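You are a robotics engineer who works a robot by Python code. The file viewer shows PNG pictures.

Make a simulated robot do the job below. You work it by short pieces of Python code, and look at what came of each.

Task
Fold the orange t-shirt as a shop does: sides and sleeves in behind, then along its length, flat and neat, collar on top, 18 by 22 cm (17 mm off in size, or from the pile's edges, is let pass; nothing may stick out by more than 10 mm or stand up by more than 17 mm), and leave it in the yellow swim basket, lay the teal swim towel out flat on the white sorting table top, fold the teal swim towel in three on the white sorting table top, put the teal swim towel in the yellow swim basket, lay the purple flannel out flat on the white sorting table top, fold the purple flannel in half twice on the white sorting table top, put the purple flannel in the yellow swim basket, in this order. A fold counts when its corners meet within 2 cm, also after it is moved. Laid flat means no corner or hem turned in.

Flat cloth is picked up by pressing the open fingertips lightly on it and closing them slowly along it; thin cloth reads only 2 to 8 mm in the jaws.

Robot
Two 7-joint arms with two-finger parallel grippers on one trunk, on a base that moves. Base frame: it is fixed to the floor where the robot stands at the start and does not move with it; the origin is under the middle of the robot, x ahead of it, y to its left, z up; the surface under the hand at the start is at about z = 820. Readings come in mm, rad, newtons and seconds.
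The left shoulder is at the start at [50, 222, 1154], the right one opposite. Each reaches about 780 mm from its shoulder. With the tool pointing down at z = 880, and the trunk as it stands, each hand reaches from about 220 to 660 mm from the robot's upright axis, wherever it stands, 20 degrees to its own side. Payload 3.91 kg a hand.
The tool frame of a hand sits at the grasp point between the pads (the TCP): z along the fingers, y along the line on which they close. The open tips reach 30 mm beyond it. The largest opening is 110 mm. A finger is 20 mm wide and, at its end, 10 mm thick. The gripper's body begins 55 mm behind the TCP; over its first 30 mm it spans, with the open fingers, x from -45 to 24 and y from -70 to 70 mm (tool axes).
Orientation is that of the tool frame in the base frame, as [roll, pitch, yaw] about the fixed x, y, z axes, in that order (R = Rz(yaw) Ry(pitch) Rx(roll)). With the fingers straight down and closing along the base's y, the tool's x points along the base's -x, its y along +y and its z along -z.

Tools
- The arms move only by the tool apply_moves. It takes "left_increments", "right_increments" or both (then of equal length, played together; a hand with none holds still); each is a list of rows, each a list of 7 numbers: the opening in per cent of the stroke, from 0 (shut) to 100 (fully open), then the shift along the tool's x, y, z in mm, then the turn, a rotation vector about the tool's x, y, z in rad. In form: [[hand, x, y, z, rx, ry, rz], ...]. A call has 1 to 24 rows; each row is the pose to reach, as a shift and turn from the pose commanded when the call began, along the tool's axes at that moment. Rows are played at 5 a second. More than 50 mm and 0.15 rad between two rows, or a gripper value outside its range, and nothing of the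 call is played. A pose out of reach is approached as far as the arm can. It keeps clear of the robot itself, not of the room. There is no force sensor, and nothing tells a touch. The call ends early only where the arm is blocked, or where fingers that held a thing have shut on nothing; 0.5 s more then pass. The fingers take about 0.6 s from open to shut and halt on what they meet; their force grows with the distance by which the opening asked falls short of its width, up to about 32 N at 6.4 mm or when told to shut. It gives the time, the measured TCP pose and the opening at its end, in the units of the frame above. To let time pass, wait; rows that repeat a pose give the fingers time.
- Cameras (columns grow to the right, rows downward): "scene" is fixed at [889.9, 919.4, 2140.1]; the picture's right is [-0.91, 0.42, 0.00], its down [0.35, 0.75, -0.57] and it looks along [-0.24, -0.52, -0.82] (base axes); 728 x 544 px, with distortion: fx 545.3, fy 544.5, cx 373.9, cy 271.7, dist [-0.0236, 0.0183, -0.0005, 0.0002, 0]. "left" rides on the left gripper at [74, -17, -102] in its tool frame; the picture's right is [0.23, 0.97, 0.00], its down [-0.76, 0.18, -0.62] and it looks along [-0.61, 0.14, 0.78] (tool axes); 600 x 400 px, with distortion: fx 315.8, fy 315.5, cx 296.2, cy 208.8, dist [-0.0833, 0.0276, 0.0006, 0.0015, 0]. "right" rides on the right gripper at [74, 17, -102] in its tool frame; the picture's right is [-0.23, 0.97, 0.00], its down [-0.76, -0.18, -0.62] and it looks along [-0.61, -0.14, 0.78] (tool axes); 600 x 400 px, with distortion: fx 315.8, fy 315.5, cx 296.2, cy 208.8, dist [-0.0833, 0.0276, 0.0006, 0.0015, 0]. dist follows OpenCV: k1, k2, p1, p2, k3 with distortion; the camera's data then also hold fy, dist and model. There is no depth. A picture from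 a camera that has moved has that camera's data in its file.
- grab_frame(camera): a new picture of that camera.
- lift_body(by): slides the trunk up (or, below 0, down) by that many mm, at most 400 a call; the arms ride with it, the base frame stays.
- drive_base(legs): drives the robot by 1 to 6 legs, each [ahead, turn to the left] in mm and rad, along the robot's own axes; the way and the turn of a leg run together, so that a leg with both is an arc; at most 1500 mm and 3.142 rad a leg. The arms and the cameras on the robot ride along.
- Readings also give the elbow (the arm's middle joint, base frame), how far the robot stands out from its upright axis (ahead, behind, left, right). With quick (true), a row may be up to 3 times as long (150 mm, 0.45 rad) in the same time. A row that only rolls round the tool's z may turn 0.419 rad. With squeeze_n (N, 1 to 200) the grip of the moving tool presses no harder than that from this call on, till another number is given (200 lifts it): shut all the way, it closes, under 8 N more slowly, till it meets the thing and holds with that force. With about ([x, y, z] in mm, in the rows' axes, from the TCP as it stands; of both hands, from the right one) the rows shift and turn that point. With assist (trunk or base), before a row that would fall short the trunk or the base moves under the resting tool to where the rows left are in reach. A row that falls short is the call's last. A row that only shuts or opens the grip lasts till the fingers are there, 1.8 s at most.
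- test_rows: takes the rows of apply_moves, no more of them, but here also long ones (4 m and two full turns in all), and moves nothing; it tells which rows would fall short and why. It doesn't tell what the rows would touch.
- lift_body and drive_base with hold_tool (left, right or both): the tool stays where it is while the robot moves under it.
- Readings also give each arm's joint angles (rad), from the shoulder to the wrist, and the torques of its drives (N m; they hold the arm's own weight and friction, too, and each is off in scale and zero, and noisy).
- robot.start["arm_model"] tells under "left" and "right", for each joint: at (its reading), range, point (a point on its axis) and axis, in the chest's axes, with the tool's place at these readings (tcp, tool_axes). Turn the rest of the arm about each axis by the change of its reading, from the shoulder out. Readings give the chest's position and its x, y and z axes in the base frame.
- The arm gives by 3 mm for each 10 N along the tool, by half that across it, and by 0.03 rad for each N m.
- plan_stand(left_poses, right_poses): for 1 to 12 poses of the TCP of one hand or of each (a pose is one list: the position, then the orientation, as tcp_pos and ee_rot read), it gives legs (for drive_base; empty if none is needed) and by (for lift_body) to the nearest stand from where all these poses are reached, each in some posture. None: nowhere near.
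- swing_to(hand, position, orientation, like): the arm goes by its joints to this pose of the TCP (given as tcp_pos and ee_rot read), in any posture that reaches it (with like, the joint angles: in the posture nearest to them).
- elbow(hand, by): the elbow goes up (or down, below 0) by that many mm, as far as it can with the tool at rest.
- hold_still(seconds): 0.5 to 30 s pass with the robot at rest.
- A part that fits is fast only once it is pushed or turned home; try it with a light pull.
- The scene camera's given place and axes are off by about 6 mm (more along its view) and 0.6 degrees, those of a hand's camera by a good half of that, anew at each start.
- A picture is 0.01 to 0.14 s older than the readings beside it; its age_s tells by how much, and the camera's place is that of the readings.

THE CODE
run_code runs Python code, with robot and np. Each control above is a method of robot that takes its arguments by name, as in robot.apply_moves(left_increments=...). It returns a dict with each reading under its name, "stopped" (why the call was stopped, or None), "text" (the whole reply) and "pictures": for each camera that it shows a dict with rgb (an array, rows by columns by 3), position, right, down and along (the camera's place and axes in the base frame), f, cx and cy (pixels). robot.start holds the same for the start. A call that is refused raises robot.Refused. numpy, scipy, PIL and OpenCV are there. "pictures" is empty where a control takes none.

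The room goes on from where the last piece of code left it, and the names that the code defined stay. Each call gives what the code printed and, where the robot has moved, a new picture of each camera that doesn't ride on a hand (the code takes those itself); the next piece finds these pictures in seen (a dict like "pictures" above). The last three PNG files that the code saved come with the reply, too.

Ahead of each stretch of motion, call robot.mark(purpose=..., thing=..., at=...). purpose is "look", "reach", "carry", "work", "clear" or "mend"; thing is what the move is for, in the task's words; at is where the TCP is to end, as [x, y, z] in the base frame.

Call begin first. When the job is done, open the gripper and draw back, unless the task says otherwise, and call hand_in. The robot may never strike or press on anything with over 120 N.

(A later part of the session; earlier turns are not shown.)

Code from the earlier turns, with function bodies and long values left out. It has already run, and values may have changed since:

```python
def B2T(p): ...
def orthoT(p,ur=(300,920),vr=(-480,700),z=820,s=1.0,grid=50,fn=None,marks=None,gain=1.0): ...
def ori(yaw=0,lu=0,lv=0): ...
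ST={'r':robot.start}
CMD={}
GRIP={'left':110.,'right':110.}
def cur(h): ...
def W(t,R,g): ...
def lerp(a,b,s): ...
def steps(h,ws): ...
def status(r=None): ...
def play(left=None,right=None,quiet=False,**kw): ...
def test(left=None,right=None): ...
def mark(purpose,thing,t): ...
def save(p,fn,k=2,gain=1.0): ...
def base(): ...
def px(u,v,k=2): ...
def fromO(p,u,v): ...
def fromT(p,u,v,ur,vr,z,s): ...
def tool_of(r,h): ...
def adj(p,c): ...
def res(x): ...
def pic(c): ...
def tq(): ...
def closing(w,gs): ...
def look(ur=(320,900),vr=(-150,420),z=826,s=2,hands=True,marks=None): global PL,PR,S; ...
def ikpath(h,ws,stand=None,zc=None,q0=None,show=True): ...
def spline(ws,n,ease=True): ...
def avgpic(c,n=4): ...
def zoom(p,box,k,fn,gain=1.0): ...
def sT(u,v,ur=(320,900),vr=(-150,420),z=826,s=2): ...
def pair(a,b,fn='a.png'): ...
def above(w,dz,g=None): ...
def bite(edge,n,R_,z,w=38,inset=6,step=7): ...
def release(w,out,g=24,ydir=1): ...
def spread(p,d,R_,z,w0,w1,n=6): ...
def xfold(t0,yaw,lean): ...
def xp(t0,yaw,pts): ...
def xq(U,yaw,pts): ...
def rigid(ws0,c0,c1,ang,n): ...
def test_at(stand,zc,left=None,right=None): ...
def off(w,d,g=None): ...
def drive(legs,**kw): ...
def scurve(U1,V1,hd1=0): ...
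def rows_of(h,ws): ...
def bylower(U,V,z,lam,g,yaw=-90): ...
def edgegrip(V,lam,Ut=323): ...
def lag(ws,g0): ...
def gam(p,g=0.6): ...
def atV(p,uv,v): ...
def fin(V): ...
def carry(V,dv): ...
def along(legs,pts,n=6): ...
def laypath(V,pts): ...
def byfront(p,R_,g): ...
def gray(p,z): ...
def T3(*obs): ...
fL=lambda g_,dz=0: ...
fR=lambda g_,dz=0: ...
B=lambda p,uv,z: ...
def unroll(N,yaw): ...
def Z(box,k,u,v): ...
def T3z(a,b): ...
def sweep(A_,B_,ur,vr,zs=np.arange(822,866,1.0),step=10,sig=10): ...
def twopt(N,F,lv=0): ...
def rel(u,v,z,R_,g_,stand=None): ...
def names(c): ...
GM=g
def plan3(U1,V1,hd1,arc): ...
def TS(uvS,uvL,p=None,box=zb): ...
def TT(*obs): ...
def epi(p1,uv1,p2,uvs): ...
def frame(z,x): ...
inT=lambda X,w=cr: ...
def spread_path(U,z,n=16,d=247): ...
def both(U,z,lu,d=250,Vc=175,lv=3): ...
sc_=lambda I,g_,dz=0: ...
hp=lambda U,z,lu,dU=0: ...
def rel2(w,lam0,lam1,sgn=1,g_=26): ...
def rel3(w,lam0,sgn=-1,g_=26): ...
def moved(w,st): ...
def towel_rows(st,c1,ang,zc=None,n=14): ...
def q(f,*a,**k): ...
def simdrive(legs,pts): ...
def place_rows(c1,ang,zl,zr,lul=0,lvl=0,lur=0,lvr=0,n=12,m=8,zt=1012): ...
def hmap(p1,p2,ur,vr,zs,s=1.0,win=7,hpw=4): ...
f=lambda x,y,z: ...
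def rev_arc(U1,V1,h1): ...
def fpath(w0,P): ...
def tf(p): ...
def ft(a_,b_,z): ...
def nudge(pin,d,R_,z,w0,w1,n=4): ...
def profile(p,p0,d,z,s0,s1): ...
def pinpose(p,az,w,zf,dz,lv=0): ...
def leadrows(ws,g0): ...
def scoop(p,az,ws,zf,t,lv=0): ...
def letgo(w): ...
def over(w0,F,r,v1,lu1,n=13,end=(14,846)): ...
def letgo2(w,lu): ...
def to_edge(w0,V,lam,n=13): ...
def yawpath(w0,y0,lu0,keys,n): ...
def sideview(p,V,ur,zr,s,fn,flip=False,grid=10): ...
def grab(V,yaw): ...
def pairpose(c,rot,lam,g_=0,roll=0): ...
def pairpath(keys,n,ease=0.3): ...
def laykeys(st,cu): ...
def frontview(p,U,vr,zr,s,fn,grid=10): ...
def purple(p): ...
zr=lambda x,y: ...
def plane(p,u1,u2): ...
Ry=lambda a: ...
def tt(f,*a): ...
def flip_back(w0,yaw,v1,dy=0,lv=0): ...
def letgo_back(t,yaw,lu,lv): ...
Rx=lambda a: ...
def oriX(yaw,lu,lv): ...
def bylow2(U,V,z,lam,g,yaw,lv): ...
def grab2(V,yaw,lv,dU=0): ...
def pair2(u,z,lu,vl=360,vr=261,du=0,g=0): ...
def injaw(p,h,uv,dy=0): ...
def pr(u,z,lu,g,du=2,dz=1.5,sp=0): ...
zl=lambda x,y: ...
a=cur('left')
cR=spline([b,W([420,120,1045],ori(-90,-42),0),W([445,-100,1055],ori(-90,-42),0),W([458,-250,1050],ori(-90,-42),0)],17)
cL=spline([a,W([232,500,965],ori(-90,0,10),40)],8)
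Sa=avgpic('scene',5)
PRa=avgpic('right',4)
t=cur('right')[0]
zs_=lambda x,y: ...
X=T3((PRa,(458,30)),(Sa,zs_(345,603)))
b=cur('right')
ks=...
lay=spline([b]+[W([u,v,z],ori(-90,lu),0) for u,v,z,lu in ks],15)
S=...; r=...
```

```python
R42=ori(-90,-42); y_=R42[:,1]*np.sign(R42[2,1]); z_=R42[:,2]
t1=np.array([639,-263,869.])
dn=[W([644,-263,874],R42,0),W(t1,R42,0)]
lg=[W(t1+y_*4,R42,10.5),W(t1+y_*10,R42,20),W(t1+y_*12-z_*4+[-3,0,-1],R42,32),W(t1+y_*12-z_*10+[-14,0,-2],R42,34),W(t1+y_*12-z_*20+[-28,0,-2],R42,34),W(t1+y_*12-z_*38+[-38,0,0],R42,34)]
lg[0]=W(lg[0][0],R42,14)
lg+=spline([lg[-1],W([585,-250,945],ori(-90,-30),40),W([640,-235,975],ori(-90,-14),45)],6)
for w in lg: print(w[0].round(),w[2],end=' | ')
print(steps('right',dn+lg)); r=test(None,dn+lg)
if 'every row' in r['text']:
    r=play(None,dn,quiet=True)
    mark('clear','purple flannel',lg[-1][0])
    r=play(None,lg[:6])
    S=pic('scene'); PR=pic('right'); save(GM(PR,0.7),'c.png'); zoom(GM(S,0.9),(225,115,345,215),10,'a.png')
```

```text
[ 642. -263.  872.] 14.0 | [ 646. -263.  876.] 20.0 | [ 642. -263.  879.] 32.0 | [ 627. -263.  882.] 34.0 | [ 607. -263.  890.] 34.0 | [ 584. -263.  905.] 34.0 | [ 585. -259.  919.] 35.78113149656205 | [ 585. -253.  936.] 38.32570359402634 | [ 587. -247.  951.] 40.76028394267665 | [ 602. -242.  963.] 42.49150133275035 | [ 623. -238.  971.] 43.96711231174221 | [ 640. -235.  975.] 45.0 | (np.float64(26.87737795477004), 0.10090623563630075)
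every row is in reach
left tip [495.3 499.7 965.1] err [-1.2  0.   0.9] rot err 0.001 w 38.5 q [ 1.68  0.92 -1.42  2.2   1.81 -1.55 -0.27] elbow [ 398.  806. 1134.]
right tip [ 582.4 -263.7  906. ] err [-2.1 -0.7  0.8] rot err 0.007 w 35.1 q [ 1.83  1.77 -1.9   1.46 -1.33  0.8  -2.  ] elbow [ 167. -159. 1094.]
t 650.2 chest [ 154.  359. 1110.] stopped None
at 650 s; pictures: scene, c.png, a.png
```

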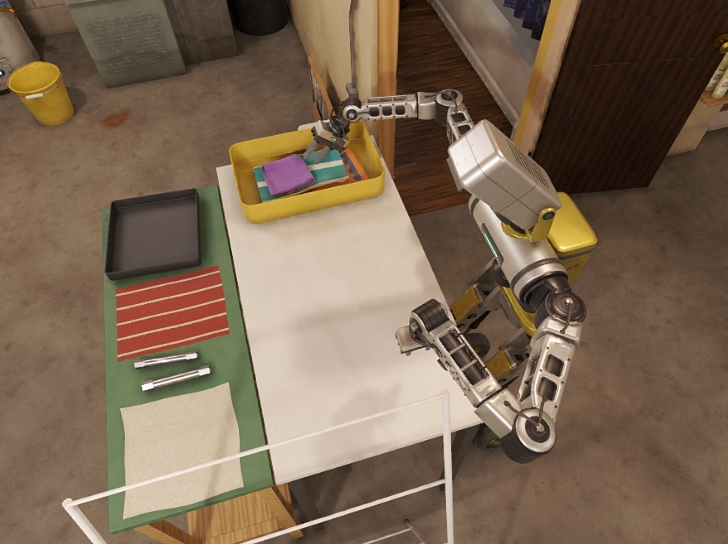

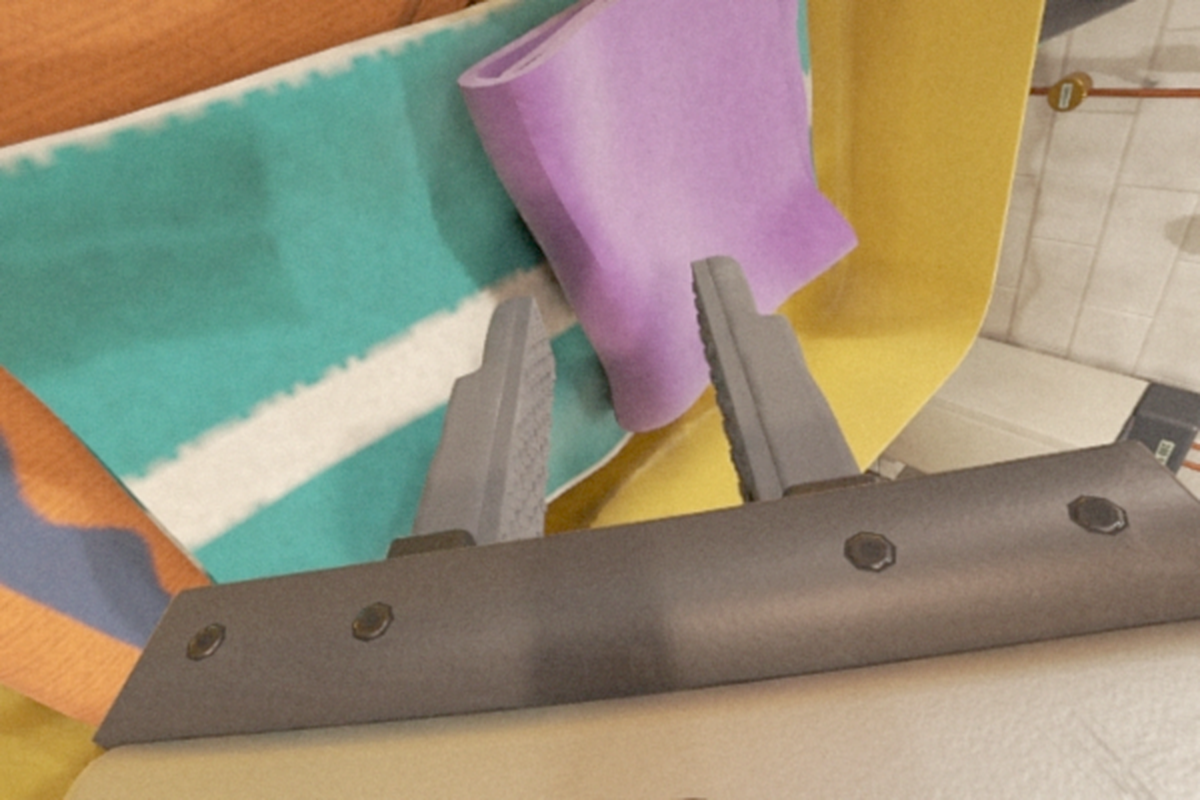

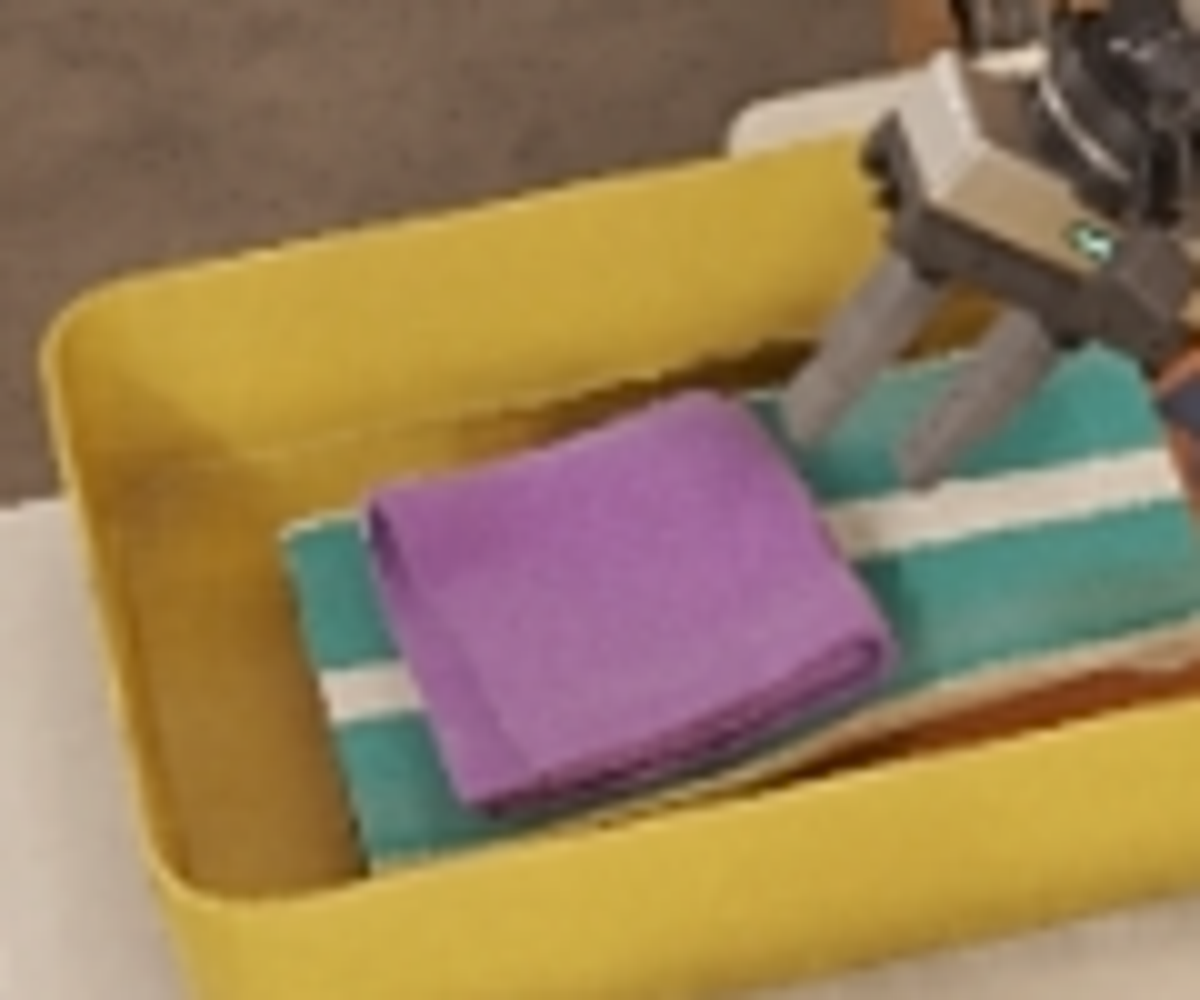

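```python
b=cur('right')
out=spline([b,W([590,-245,950],ori(-90,-32),50),W([690,-160,968],ori(-90,-15),80)],9)
print(steps('right',out)); r=test(None,out)
if 'every row' in r['text']:
    mark('clear','purple flannel',out[-1][0])
    r=play(None,out)
    Sa=avgpic('scene',6); PRa=avgpic('right',8); save(GM(PRa,0.7),'c.png'); zoom(GM(Sa,0.9),(245,140,325,210),14,'a.png')
```

```text
(np.float64(28.705547171745327), 0.06965089612724008)
every row is in reach
left tip [495.3 499.6 965.1] err [-1.2 -0.1  0.9] rot err 0.003 w 38.5 q [ 1.68  0.92 -1.42  2.2   1.8  -1.55 -0.27] elbow [ 398.  807. 1135.]
right tip [ 687.4 -159.9  968.8] err [-2.6  0.1  0.8] rot err 0.002 w 79.9 q [ 1.85  1.12 -1.77  1.07 -1.48  1.42 -1.63] elbow [ 346. -122. 1149.]
t 652.6 chest [ 154.  359. 1112.] stopped None
at 653 s; pictures: scene, c.png, a.png
```

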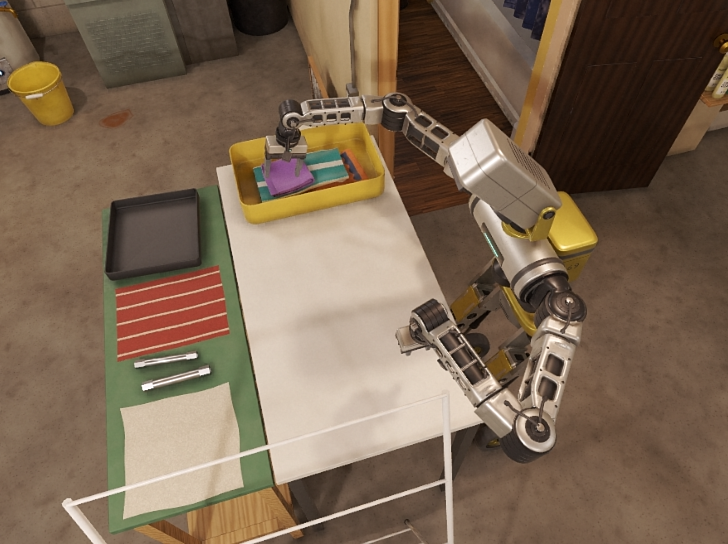

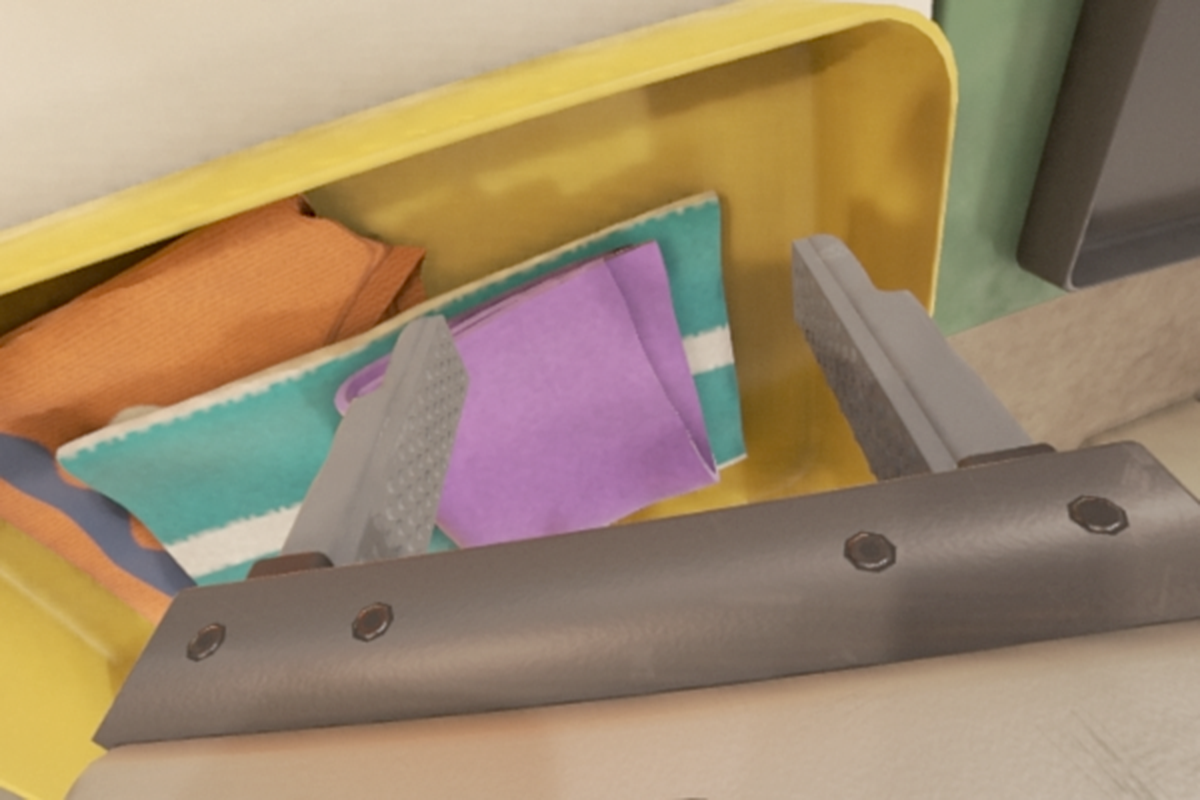

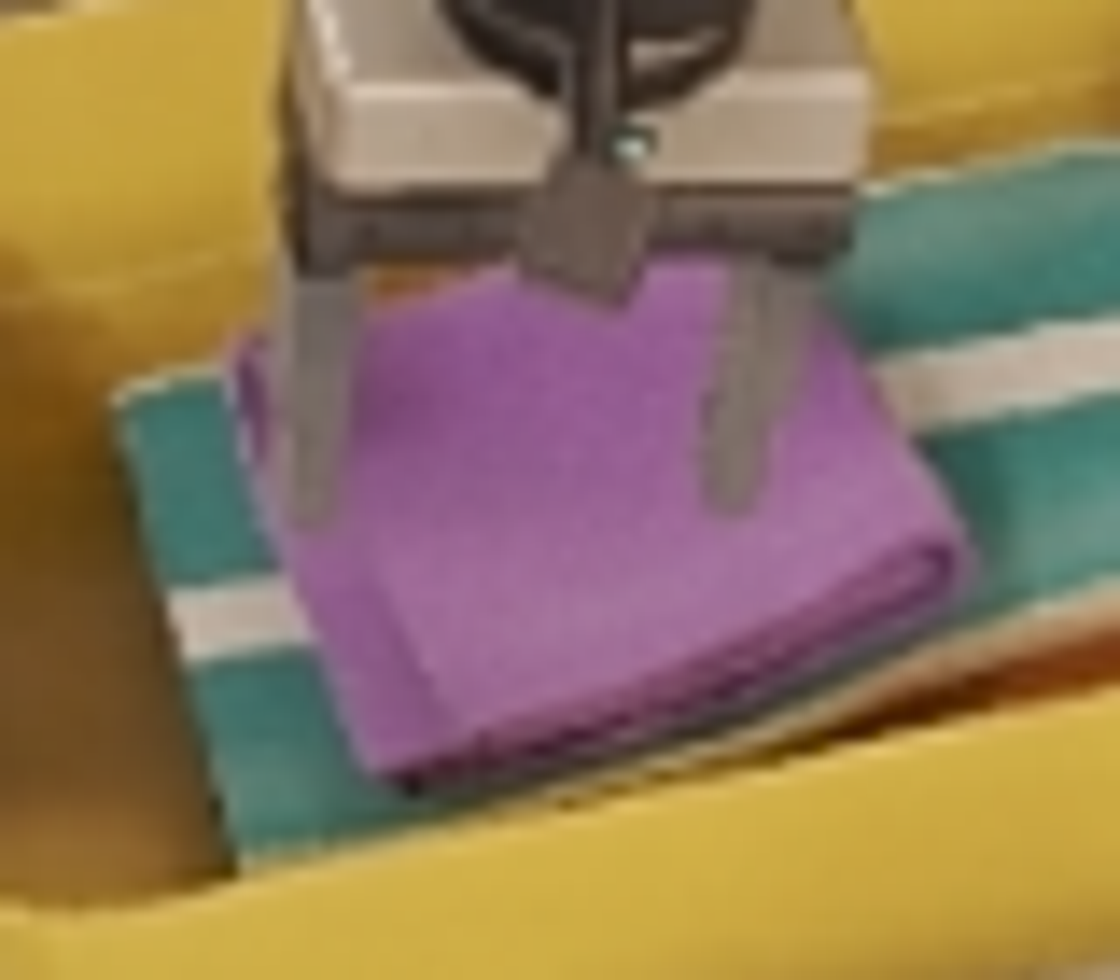

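```python
print(PRa['rgb'].shape, Sa['rgb'].shape)
status()
```

```text
(400, 600, 3) (544, 728, 3)
left tip [495.3 499.6 965.1] err [-1.2 -0.1  0.9] rot err 0.003 w 38.5 q [ 1.68  0.92 -1.42  2.2   1.8  -1.55 -0.27] elbow [ 398.  807. 1135.]
right tip [ 687.4 -159.9  968.8] err [-2.6  0.1  0.8] rot err 0.002 w 79.9 q [ 1.85  1.12 -1.77  1.07 -1.48  1.42 -1.63] elbow [ 346. -122. 1149.]
t 652.6 chest [ 154.  359. 1112.] stopped None
at 653 s; pictures: none, as the robot has not moved
```

```python
zoom(GM(PRa,0.7),(270,90,390,170),10,'a.png')
zoom(GM(Sa,0.7),(245,140,315,215),14,'b.png')
save(GM(PRa,0.8),'c.png')
print(Sa['position'],B2T(np.array(Sa['position'])),B2T(np.array(PRa['position'])))
def s2(u,v,o=(245,140),k=14): return (2*(o[0]+u/k),2*(o[1]+v/k))
for n,a,b in (("L2'",(656,241),(370,772)),("L1'",(604,260),(462,727)),("L1",(633,244),(410,790))):
    print(n,T3((PRa,a),(Sa,s2(*b))))
```

```text
[ 889.50111076  916.01563388 2136.21629588] [ 760.5384029  1025.61113745 2136.21629588] [ 663.94767664  -86.51623785 1097.79548029]
L2' (array([ 727.8, -192.4,  862.4]), array([2.8, 2.8]))
L1' (array([ 704.8, -190.7,  870.2]), array([1.5, 1.5]))
L1 (array([ 720.5, -195.6,  850.7]), array([3.3, 3.3]))
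at 653 s; pictures: a.png, b.png, c.png
```

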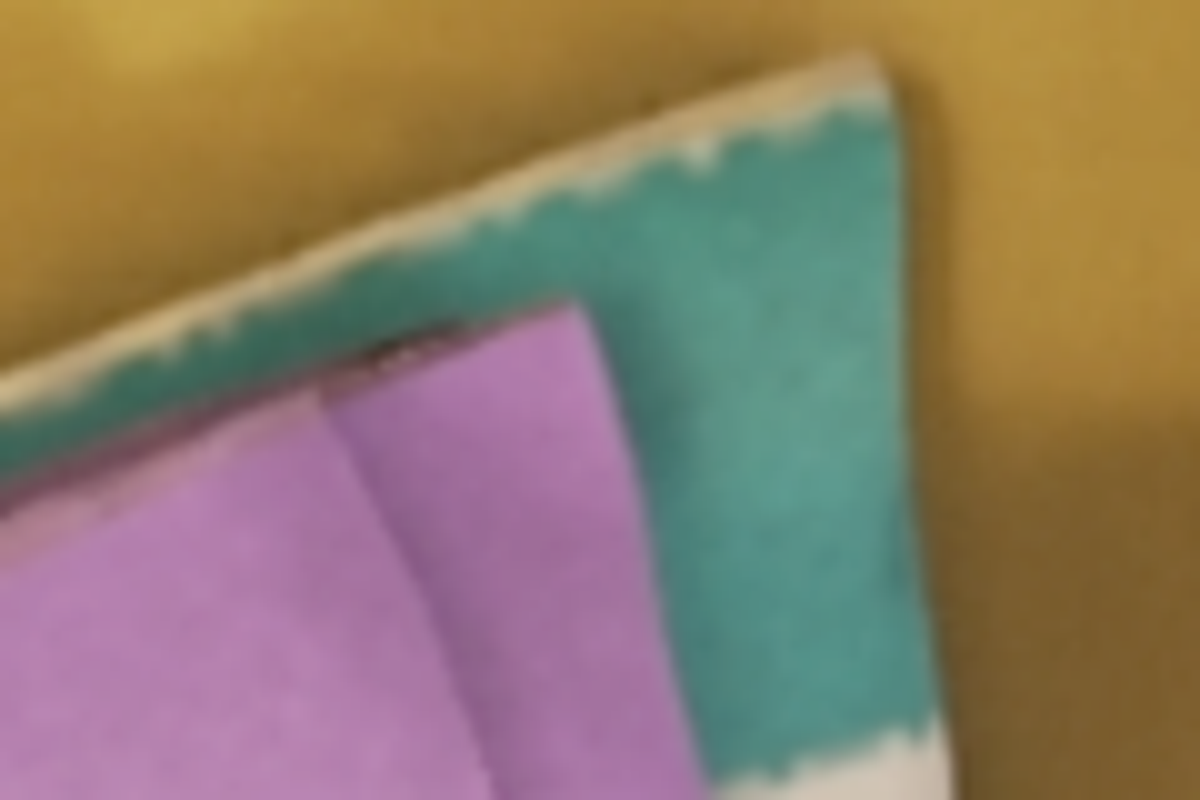

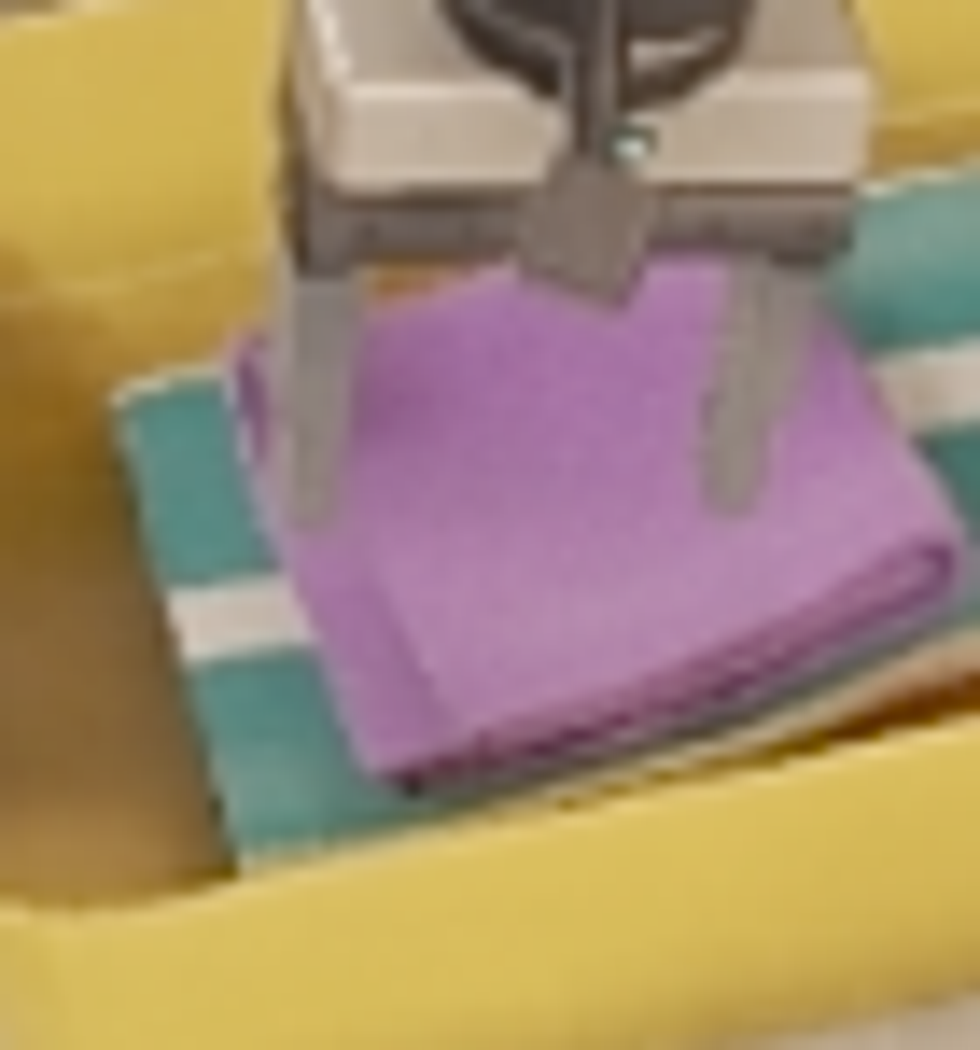

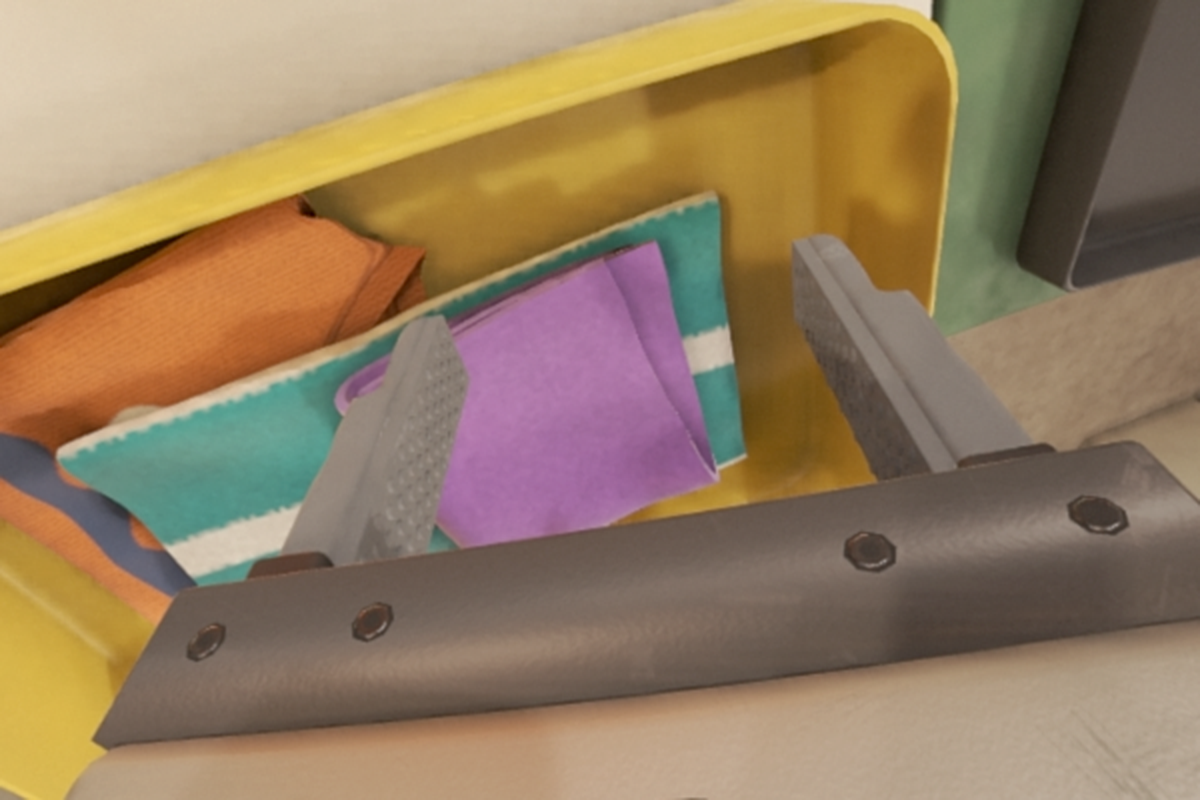

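```python
for z in (842,848,854,860,866):
    a=B(PRa,(655.4,240),z); b=B(PRa,(603,258.4),z+5); c=B(PRa,(633,243),z-9)
    print(z,a,b,c,np.linalg.norm(a-b).round(1), 'scene',B(Sa,s2(370,772),z),B(Sa,s2(462,727),z+5))
print('towel corner',T3((PRa,(714,191)),(Sa,s2(245,865))))
print('towel corner2',T3((PRa,(746,455)),(Sa,s2(112,402))))
print('fl loop',T3((PRa,(718,480)),(Sa,s2(232,350))))
print('fl fold2',T3((PRa,(337,400)),(Sa,s2(965,560))))
orthoT(GM(PRa,0.8),(560,800),(-380,-150),z=852,s=4,grid=20,fn='a.png');
```

```text
842 [ 735.9 -203.1  842. ] [ 710.1 -201.3  847. ] [ 727.8 -205.2  833. ] 26.3 scene [ 725.2 -209.4  842. ] [ 702.5 -211.9  847. ]
848 [ 734.2 -200.4  848. ] [ 709.  -198.6  853. ] [ 726.4 -202.5  839. ] 25.8 scene [ 725.3 -203.6  848. ] [ 702.8 -206.1  853. ]
854 [ 732.5 -197.7  854. ] [ 707.9 -195.8  859. ] [ 724.9 -199.8  845. ] 25.2 scene [ 725.5 -197.9  854. ] [ 703.  -200.3  859. ]
860 [ 730.8 -194.9  860. ] [ 706.8 -193.1  865. ] [ 723.5 -197.1  851. ] 24.6 scene [ 725.6 -192.2  860. ] [ 703.3 -194.6  865. ]
866 [ 729.1 -192.2  866. ] [ 705.7 -190.3  871. ] [ 722.  -194.4  857. ] 24.0 scene [ 725.8 -186.5  866. ] [ 703.6 -188.8  871. ]
towel corner (array([ 759.7, -184.1,  851.2]), array([2.7, 2.7]))
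towel corner2 (array([ 760.6, -331.9,  856.8]), array([1.9, 1.9]))
fl loop (array([ 731.2, -304.2,  891.8]), array([2.7, 2.7]))
fl fold2 (array([ 581.8, -219.8,  855. ]), array([0.4, 0.4]))
at 653 s; pictures: a.png
```

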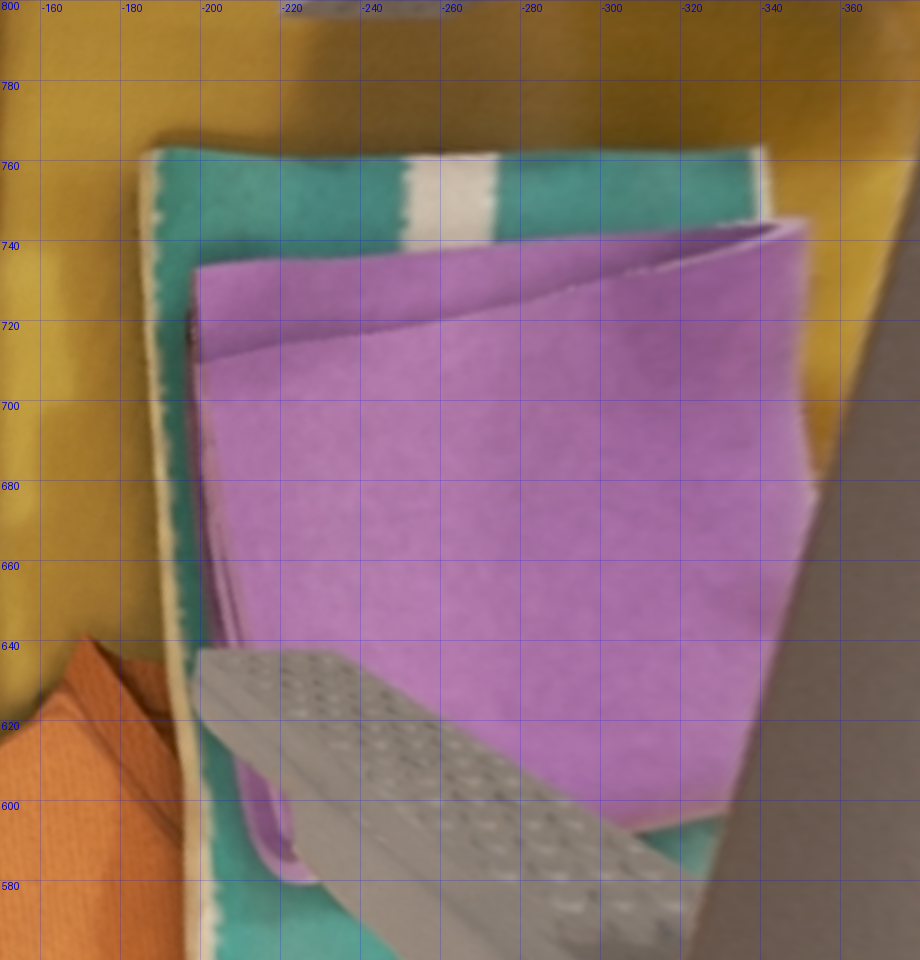

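```python
print(ST['r']['text'])
S0=avgpic('scene',3); save(S0,'a.png')
```

```text
time_s: 652.6
left_tcp_pos: [557.6, 434.9, 994.6]
left_ee_rot: [3.138, 0.176, 1.44]
left_gripper_width: 38.5
left_joint angles: [1.676, 0.923, -1.424, 2.197, 1.803, -1.55, -0.274]
left_joint torques: [9.57, -0.26, 4.98, -1.11, 0.09, 0.18, 0.02]
left_elbow: [501.0, 747.0, 1135.0]
right_tcp_pos: [652.6, -248.4, 997.8]
right_ee_rot: [2.881, 0.0, 1.44]
right_gripper_width: 79.9
right_joint angles: [1.85, 1.117, -1.768, 1.066, -1.475, 1.417, -1.634]
right_joint torques: [15.86, -2.75, 6.97, -0.16, -0.15, -0.09, -0.03]
right_elbow: [327.0, -167.0, 1149.0]
right joints allow a turn about the tool's z of: [4.538, -1.222]
trunk travel left (down, up): [-354.0, 129.0]
robot x, y, heading: [198.9, 335.8, -0.135]
stands out: [580.0, 290.0, 510.0, 560.0]
chest position: [199.6, 335.2, 1112.0]
chest axes: [[0.9911, -0.1329, 0.0001], [0.1329, 0.9911, 0.0001], [-0.0001, -0.0001, 1.0]]
at 653 s; pictures: a.png
```

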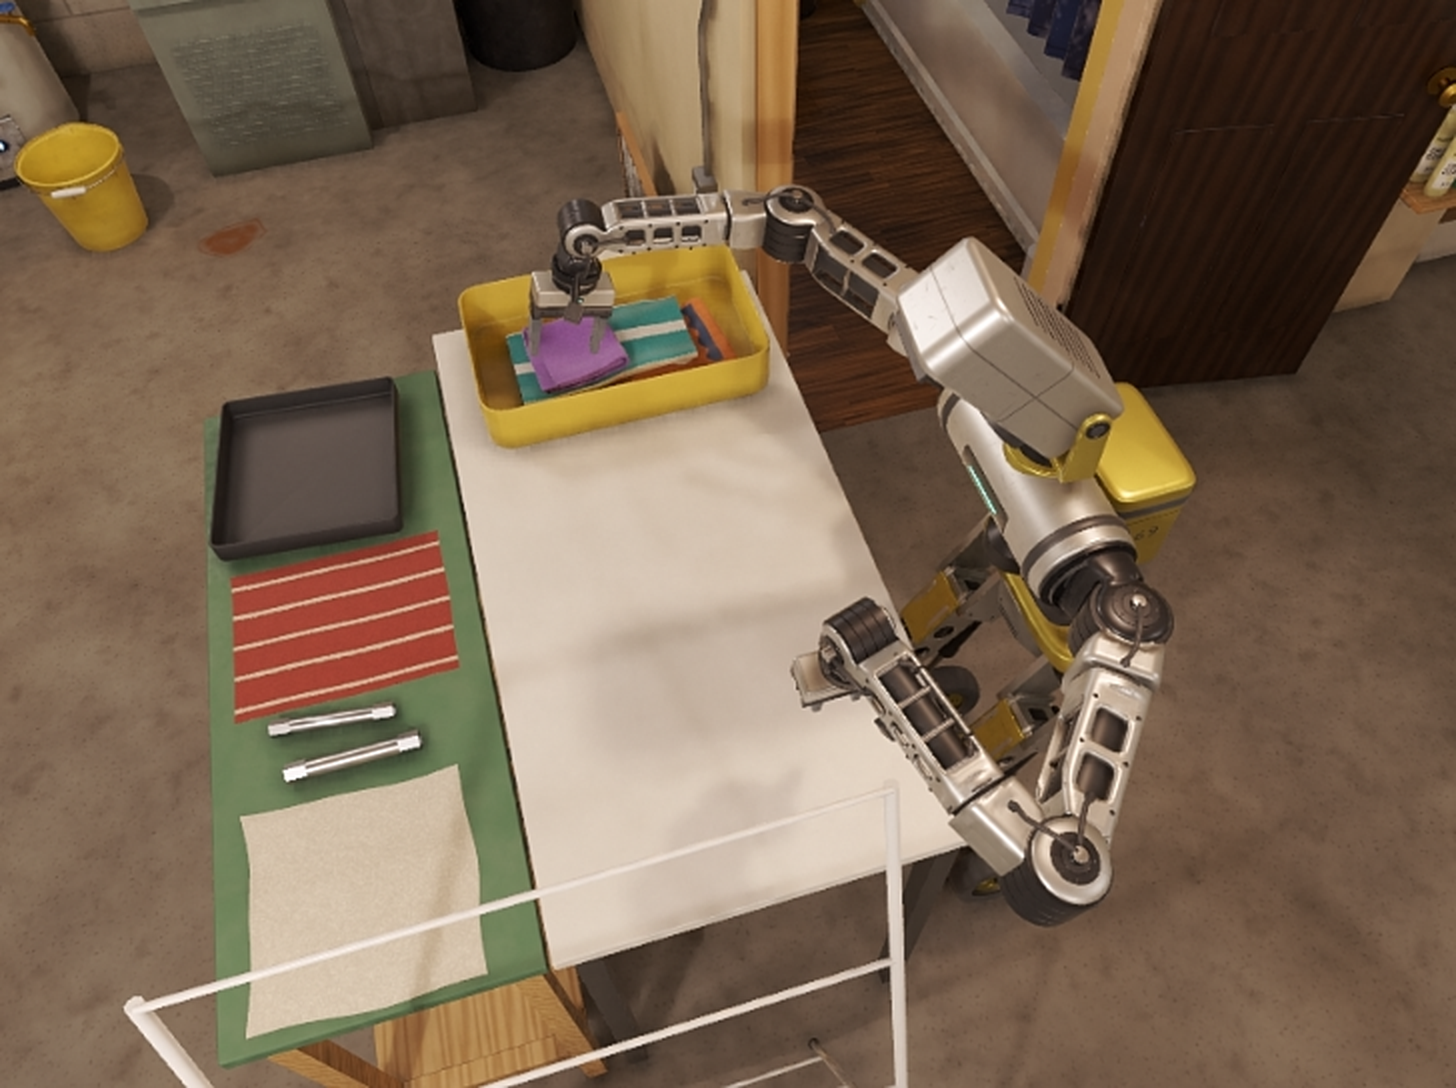

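```python
for stand in (base(),(195,359,0),(205,359,0),(190,280,0),(190,220,0)):
    for lv in (0,10,15,20,25):
        w=pinpose((722,-207),0,32,856,-7,lv)
        up=off(w,(0,0,50))
        print(np.round(stand),lv,tt(test_at,stand,1112,None,[up,w])[:110].replace('\n',' '))
print(np.round(plan3(190,240,0,30),2),np.round(plan3(190,240,0,40),2))
```

```text
[153. 359.  -0.] 0 right hand would fall short: row 1, 2 (row 1: the arm is stretched; short by 36.0 mm and 0.192 rad; no clear p
[153. 359.  -0.] 10 right hand would fall short: row 1, 2 (row 1: the arm is stretched; short by 26.0 mm and 0.157 rad; no clear p
[153. 359.  -0.] 15 right hand would fall short: row 1, 2 (row 1: the arm is stretched; short by 19.0 mm and 0.122 rad; no clear p
[153. 359.  -0.] 20 right hand would fall short: row 1, 2 (row 1: the arm is stretched; short by 13.0 mm and 0.087 rad; no clear p
[153. 359.  -0.] 25 right hand would fall short: row 1, 2 (row 1: the arm is stretched; short by 5.0 mm and 0.035 rad; no clear po
[195 359   0] 0 right hand would fall short: row 1, 2 (row 1: the arm is stretched; short by 15.0 mm and 0.087 rad; no clear p
[195 359   0] 10 every row is in reach
[195 359   0] 15 every row is in reach
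[195 359   0] 20 every row is in reach
[195 359   0] 25 every row is in reach
[205 359   0] 0 right hand would fall short: row 1, 2 (row 1: the arm is stretched; short by 8.0 mm and 0.035 rad; no clear po
[205 359   0] 10 every row is in reach
[205 359   0] 15 every row is in reach
[205 359   0] 20 every row is in reach
[205 359   0] 25 every row is in reach
[190 280   0] 0 every row is in reach
[190 280   0] 10 every row is in reach
[190 280   0] 15 every row is in reach
[190 280   0] 20 every row is in reach
[190 280   0] 25 every row is in reach
[190 220   0] 0 every row is in reach
[190 220   0] 10 every row is in reach
[190 220   0] 15 every row is in reach
[190 220   0] 20 every row is in reach
[190 220   0] 25 every row is in reach
[[ 477.76    0.  ]
 [   0.      0.53]
 [-461.29   -0.52]] [[ 362.29    0.  ]
 [   0.      0.7 ]
 [-353.02   -0.7 ]]
at 653 s; pictures: scene
```

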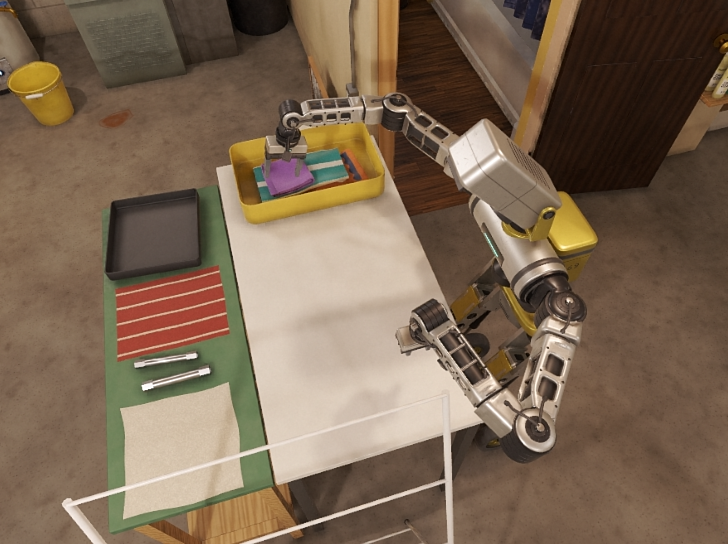

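```python
status(); print(base())
PRb=avgpic('right',3)
print(np.abs(PRb['rgb'].astype(float)-PRa['rgb']).mean())
print(CMD['right'][0],CMD['left'][0],GRIP)
```

```text
left tip [495.3 499.6 965.1] err [-1.2 -0.1  0.9] rot err 0.003 w 38.5 q [ 1.68  0.92 -1.42  2.2   1.8  -1.55 -0.27] elbow [ 398.  807. 1135.]
right tip [ 687.4 -159.9  968.8] err [-2.6  0.1  0.8] rot err 0.002 w 79.9 q [ 1.85  1.12 -1.77  1.07 -1.48  1.42 -1.63] elbow [ 346. -122. 1149.]
t 652.6 chest [ 154.  359. 1112.] stopped None
(np.float64(152.74107510768994), np.float64(359.15597443860935), np.float64(-0.13493023426611453))
1.2331069444444445
[ 682.23542865 -160.          996.97777479] [496.48528696 504.89861342 993.7       ] {'left': 40.0, 'right': 80.0}
at 653 s; pictures: none, as the robot has not moved
```

```python
mark('mend','purple flannel',(706,-207,900))
drive([[42,0]],hold_tool='left'); status()
P1=avgpic('right',3)
w=pinpose((722,-207),0,32,856,-7,12)
pre=off(w,(0,4,36))
path=spline([cur('right'),pre],6)
print(steps('right',path)); r=test(None,path)
if 'every row' in r['text']:
    play(None,path)
    P2=avgpic('right',4); S2=avgpic('scene',4)
    save(GM(P2,0.8),'a.png'); zoom(GM(P1,0.7),(200,70,360,180),7,'b.png'); zoom(GM(S2,0.7),(245,140,315,215),14,'c.png')
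```

```text
base [190.4 358.7  -0. ] None
left tip [494.3 499.9 965. ] err [0. 0. 0.] rot err 0.0 w 38.5 q [ 1.68  0.97 -1.4   2.35  1.83 -1.54 -0.16] elbow [ 427.  816. 1136.]
right tip [ 728.3 -160.   969.1] err [0. 0. 0.] rot err 0.0 w 79.9 q [ 1.85  1.12 -1.77  1.07 -1.48  1.42 -1.63] elbow [ 388. -123. 1149.]
t 654.1 chest [ 194.  359. 1112.] stopped None
(np.float64(17.04796273969193), 0.09702248899849703)
every row is in reach
left tip [494.8 499.8 965. ] err [ 0.4 -0.1  0. ] rot err 0.0 w 38.5 q [ 1.68  0.97 -1.4   2.35  1.83 -1.54 -0.16] elbow [ 428.  816. 1136.]
right tip [ 706.2 -203.2  895.6] err [ 0.2 -0.2  0.1] rot err 0.001 w 31.8 q [ 1.65  0.76 -1.9   0.48 -1.55  1.6  -1.86] elbow [ 473.  -55. 1124.]
t 655.8 chest [ 195.  359. 1112.] stopped None
at 656 s; pictures: scene, a.png, b.png, c.png
```

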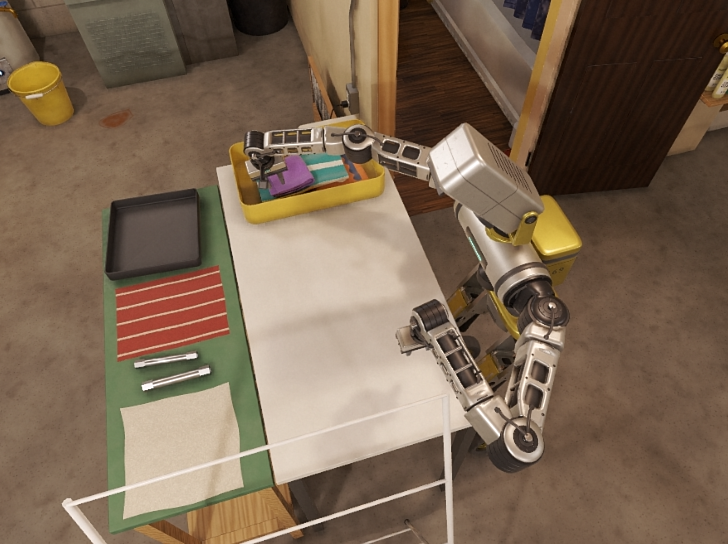

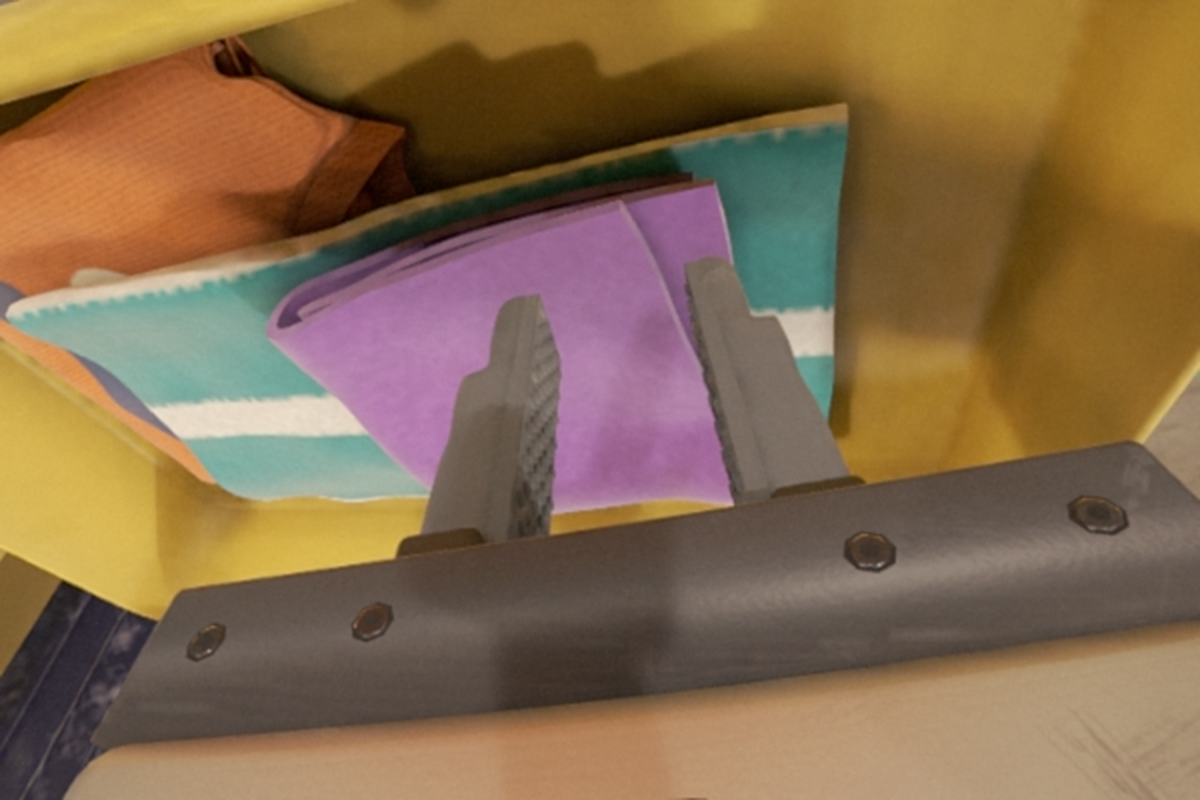

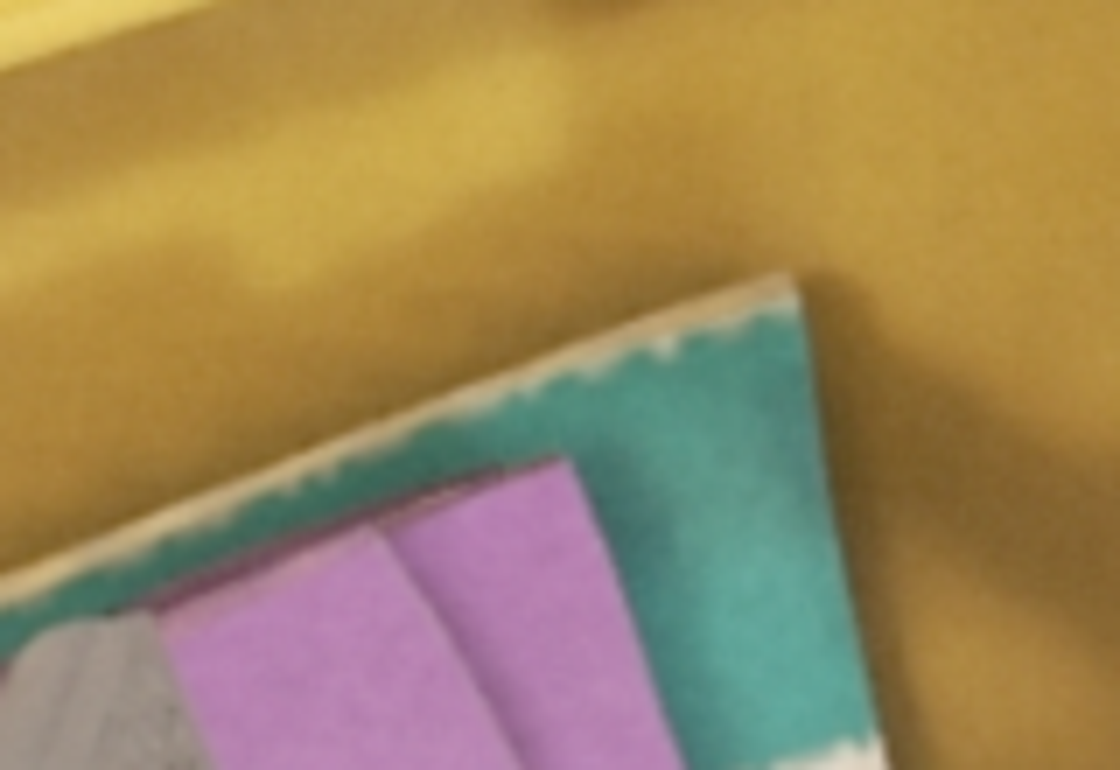

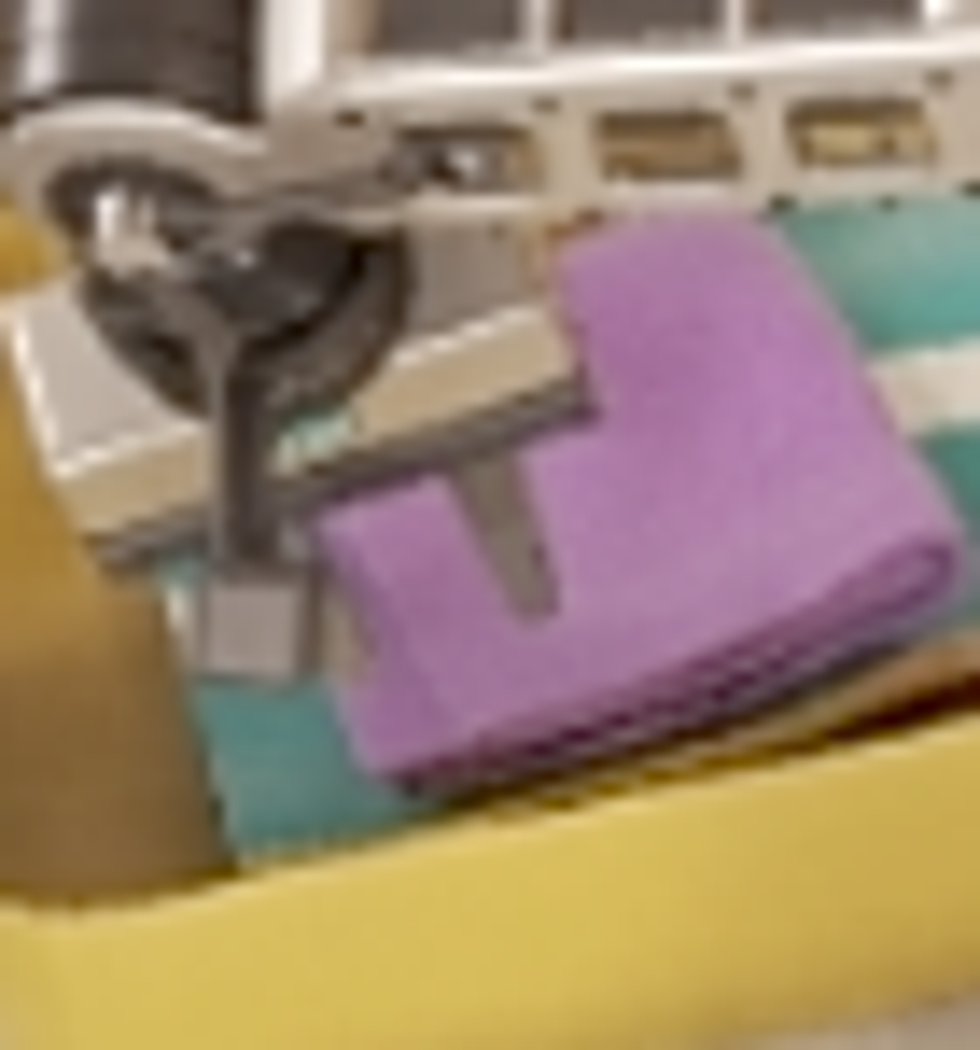

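```python
z1=lambda u,v:(2*(200+u/7),2*(70+v/7))
print("L2'",T3((PRa,(655.4,240)),(P1,z1(569,457)),(P2,(716,181))))
print("L1'",T3((PRa,(603,258.4)),(P1,z1(371,526)),(P2,(621,200))))
print("L1",T3((PRa,(633,243)),(P1,z1(500,466)),(P2,(692,173))))
print("towel",T3((PRa,(713.5,190)),(P1,z1(789,270)),(P2,(847,103))))
print("fold",T3((PRa,(337,400)),(P2,(268,328))))
zoom(GM(P2,0.6),(125,70,375,185),6,'a.png')
sideview(GM(P2,0.6),-200,(570,770),(820,900),6,'b.png')
```

```text
L2' (array([ 731.2, -195.3,  858.8]), array([0.2, 0.6, 0.6]))
L1' (array([ 707. , -193.4,  863.8]), array([0.2, 0.2, 0.3]))
L1 (array([ 724.4, -198.8,  847.2]), array([0. , 0.3, 0.3]))
towel (array([ 765.2, -188.4,  842.8]), array([0.4, 0.6, 0.8]))
fold (array([ 588.8, -210.1,  874.5]), array([1.1, 1.1]))
at 656 s; pictures: a.png, b.png
```

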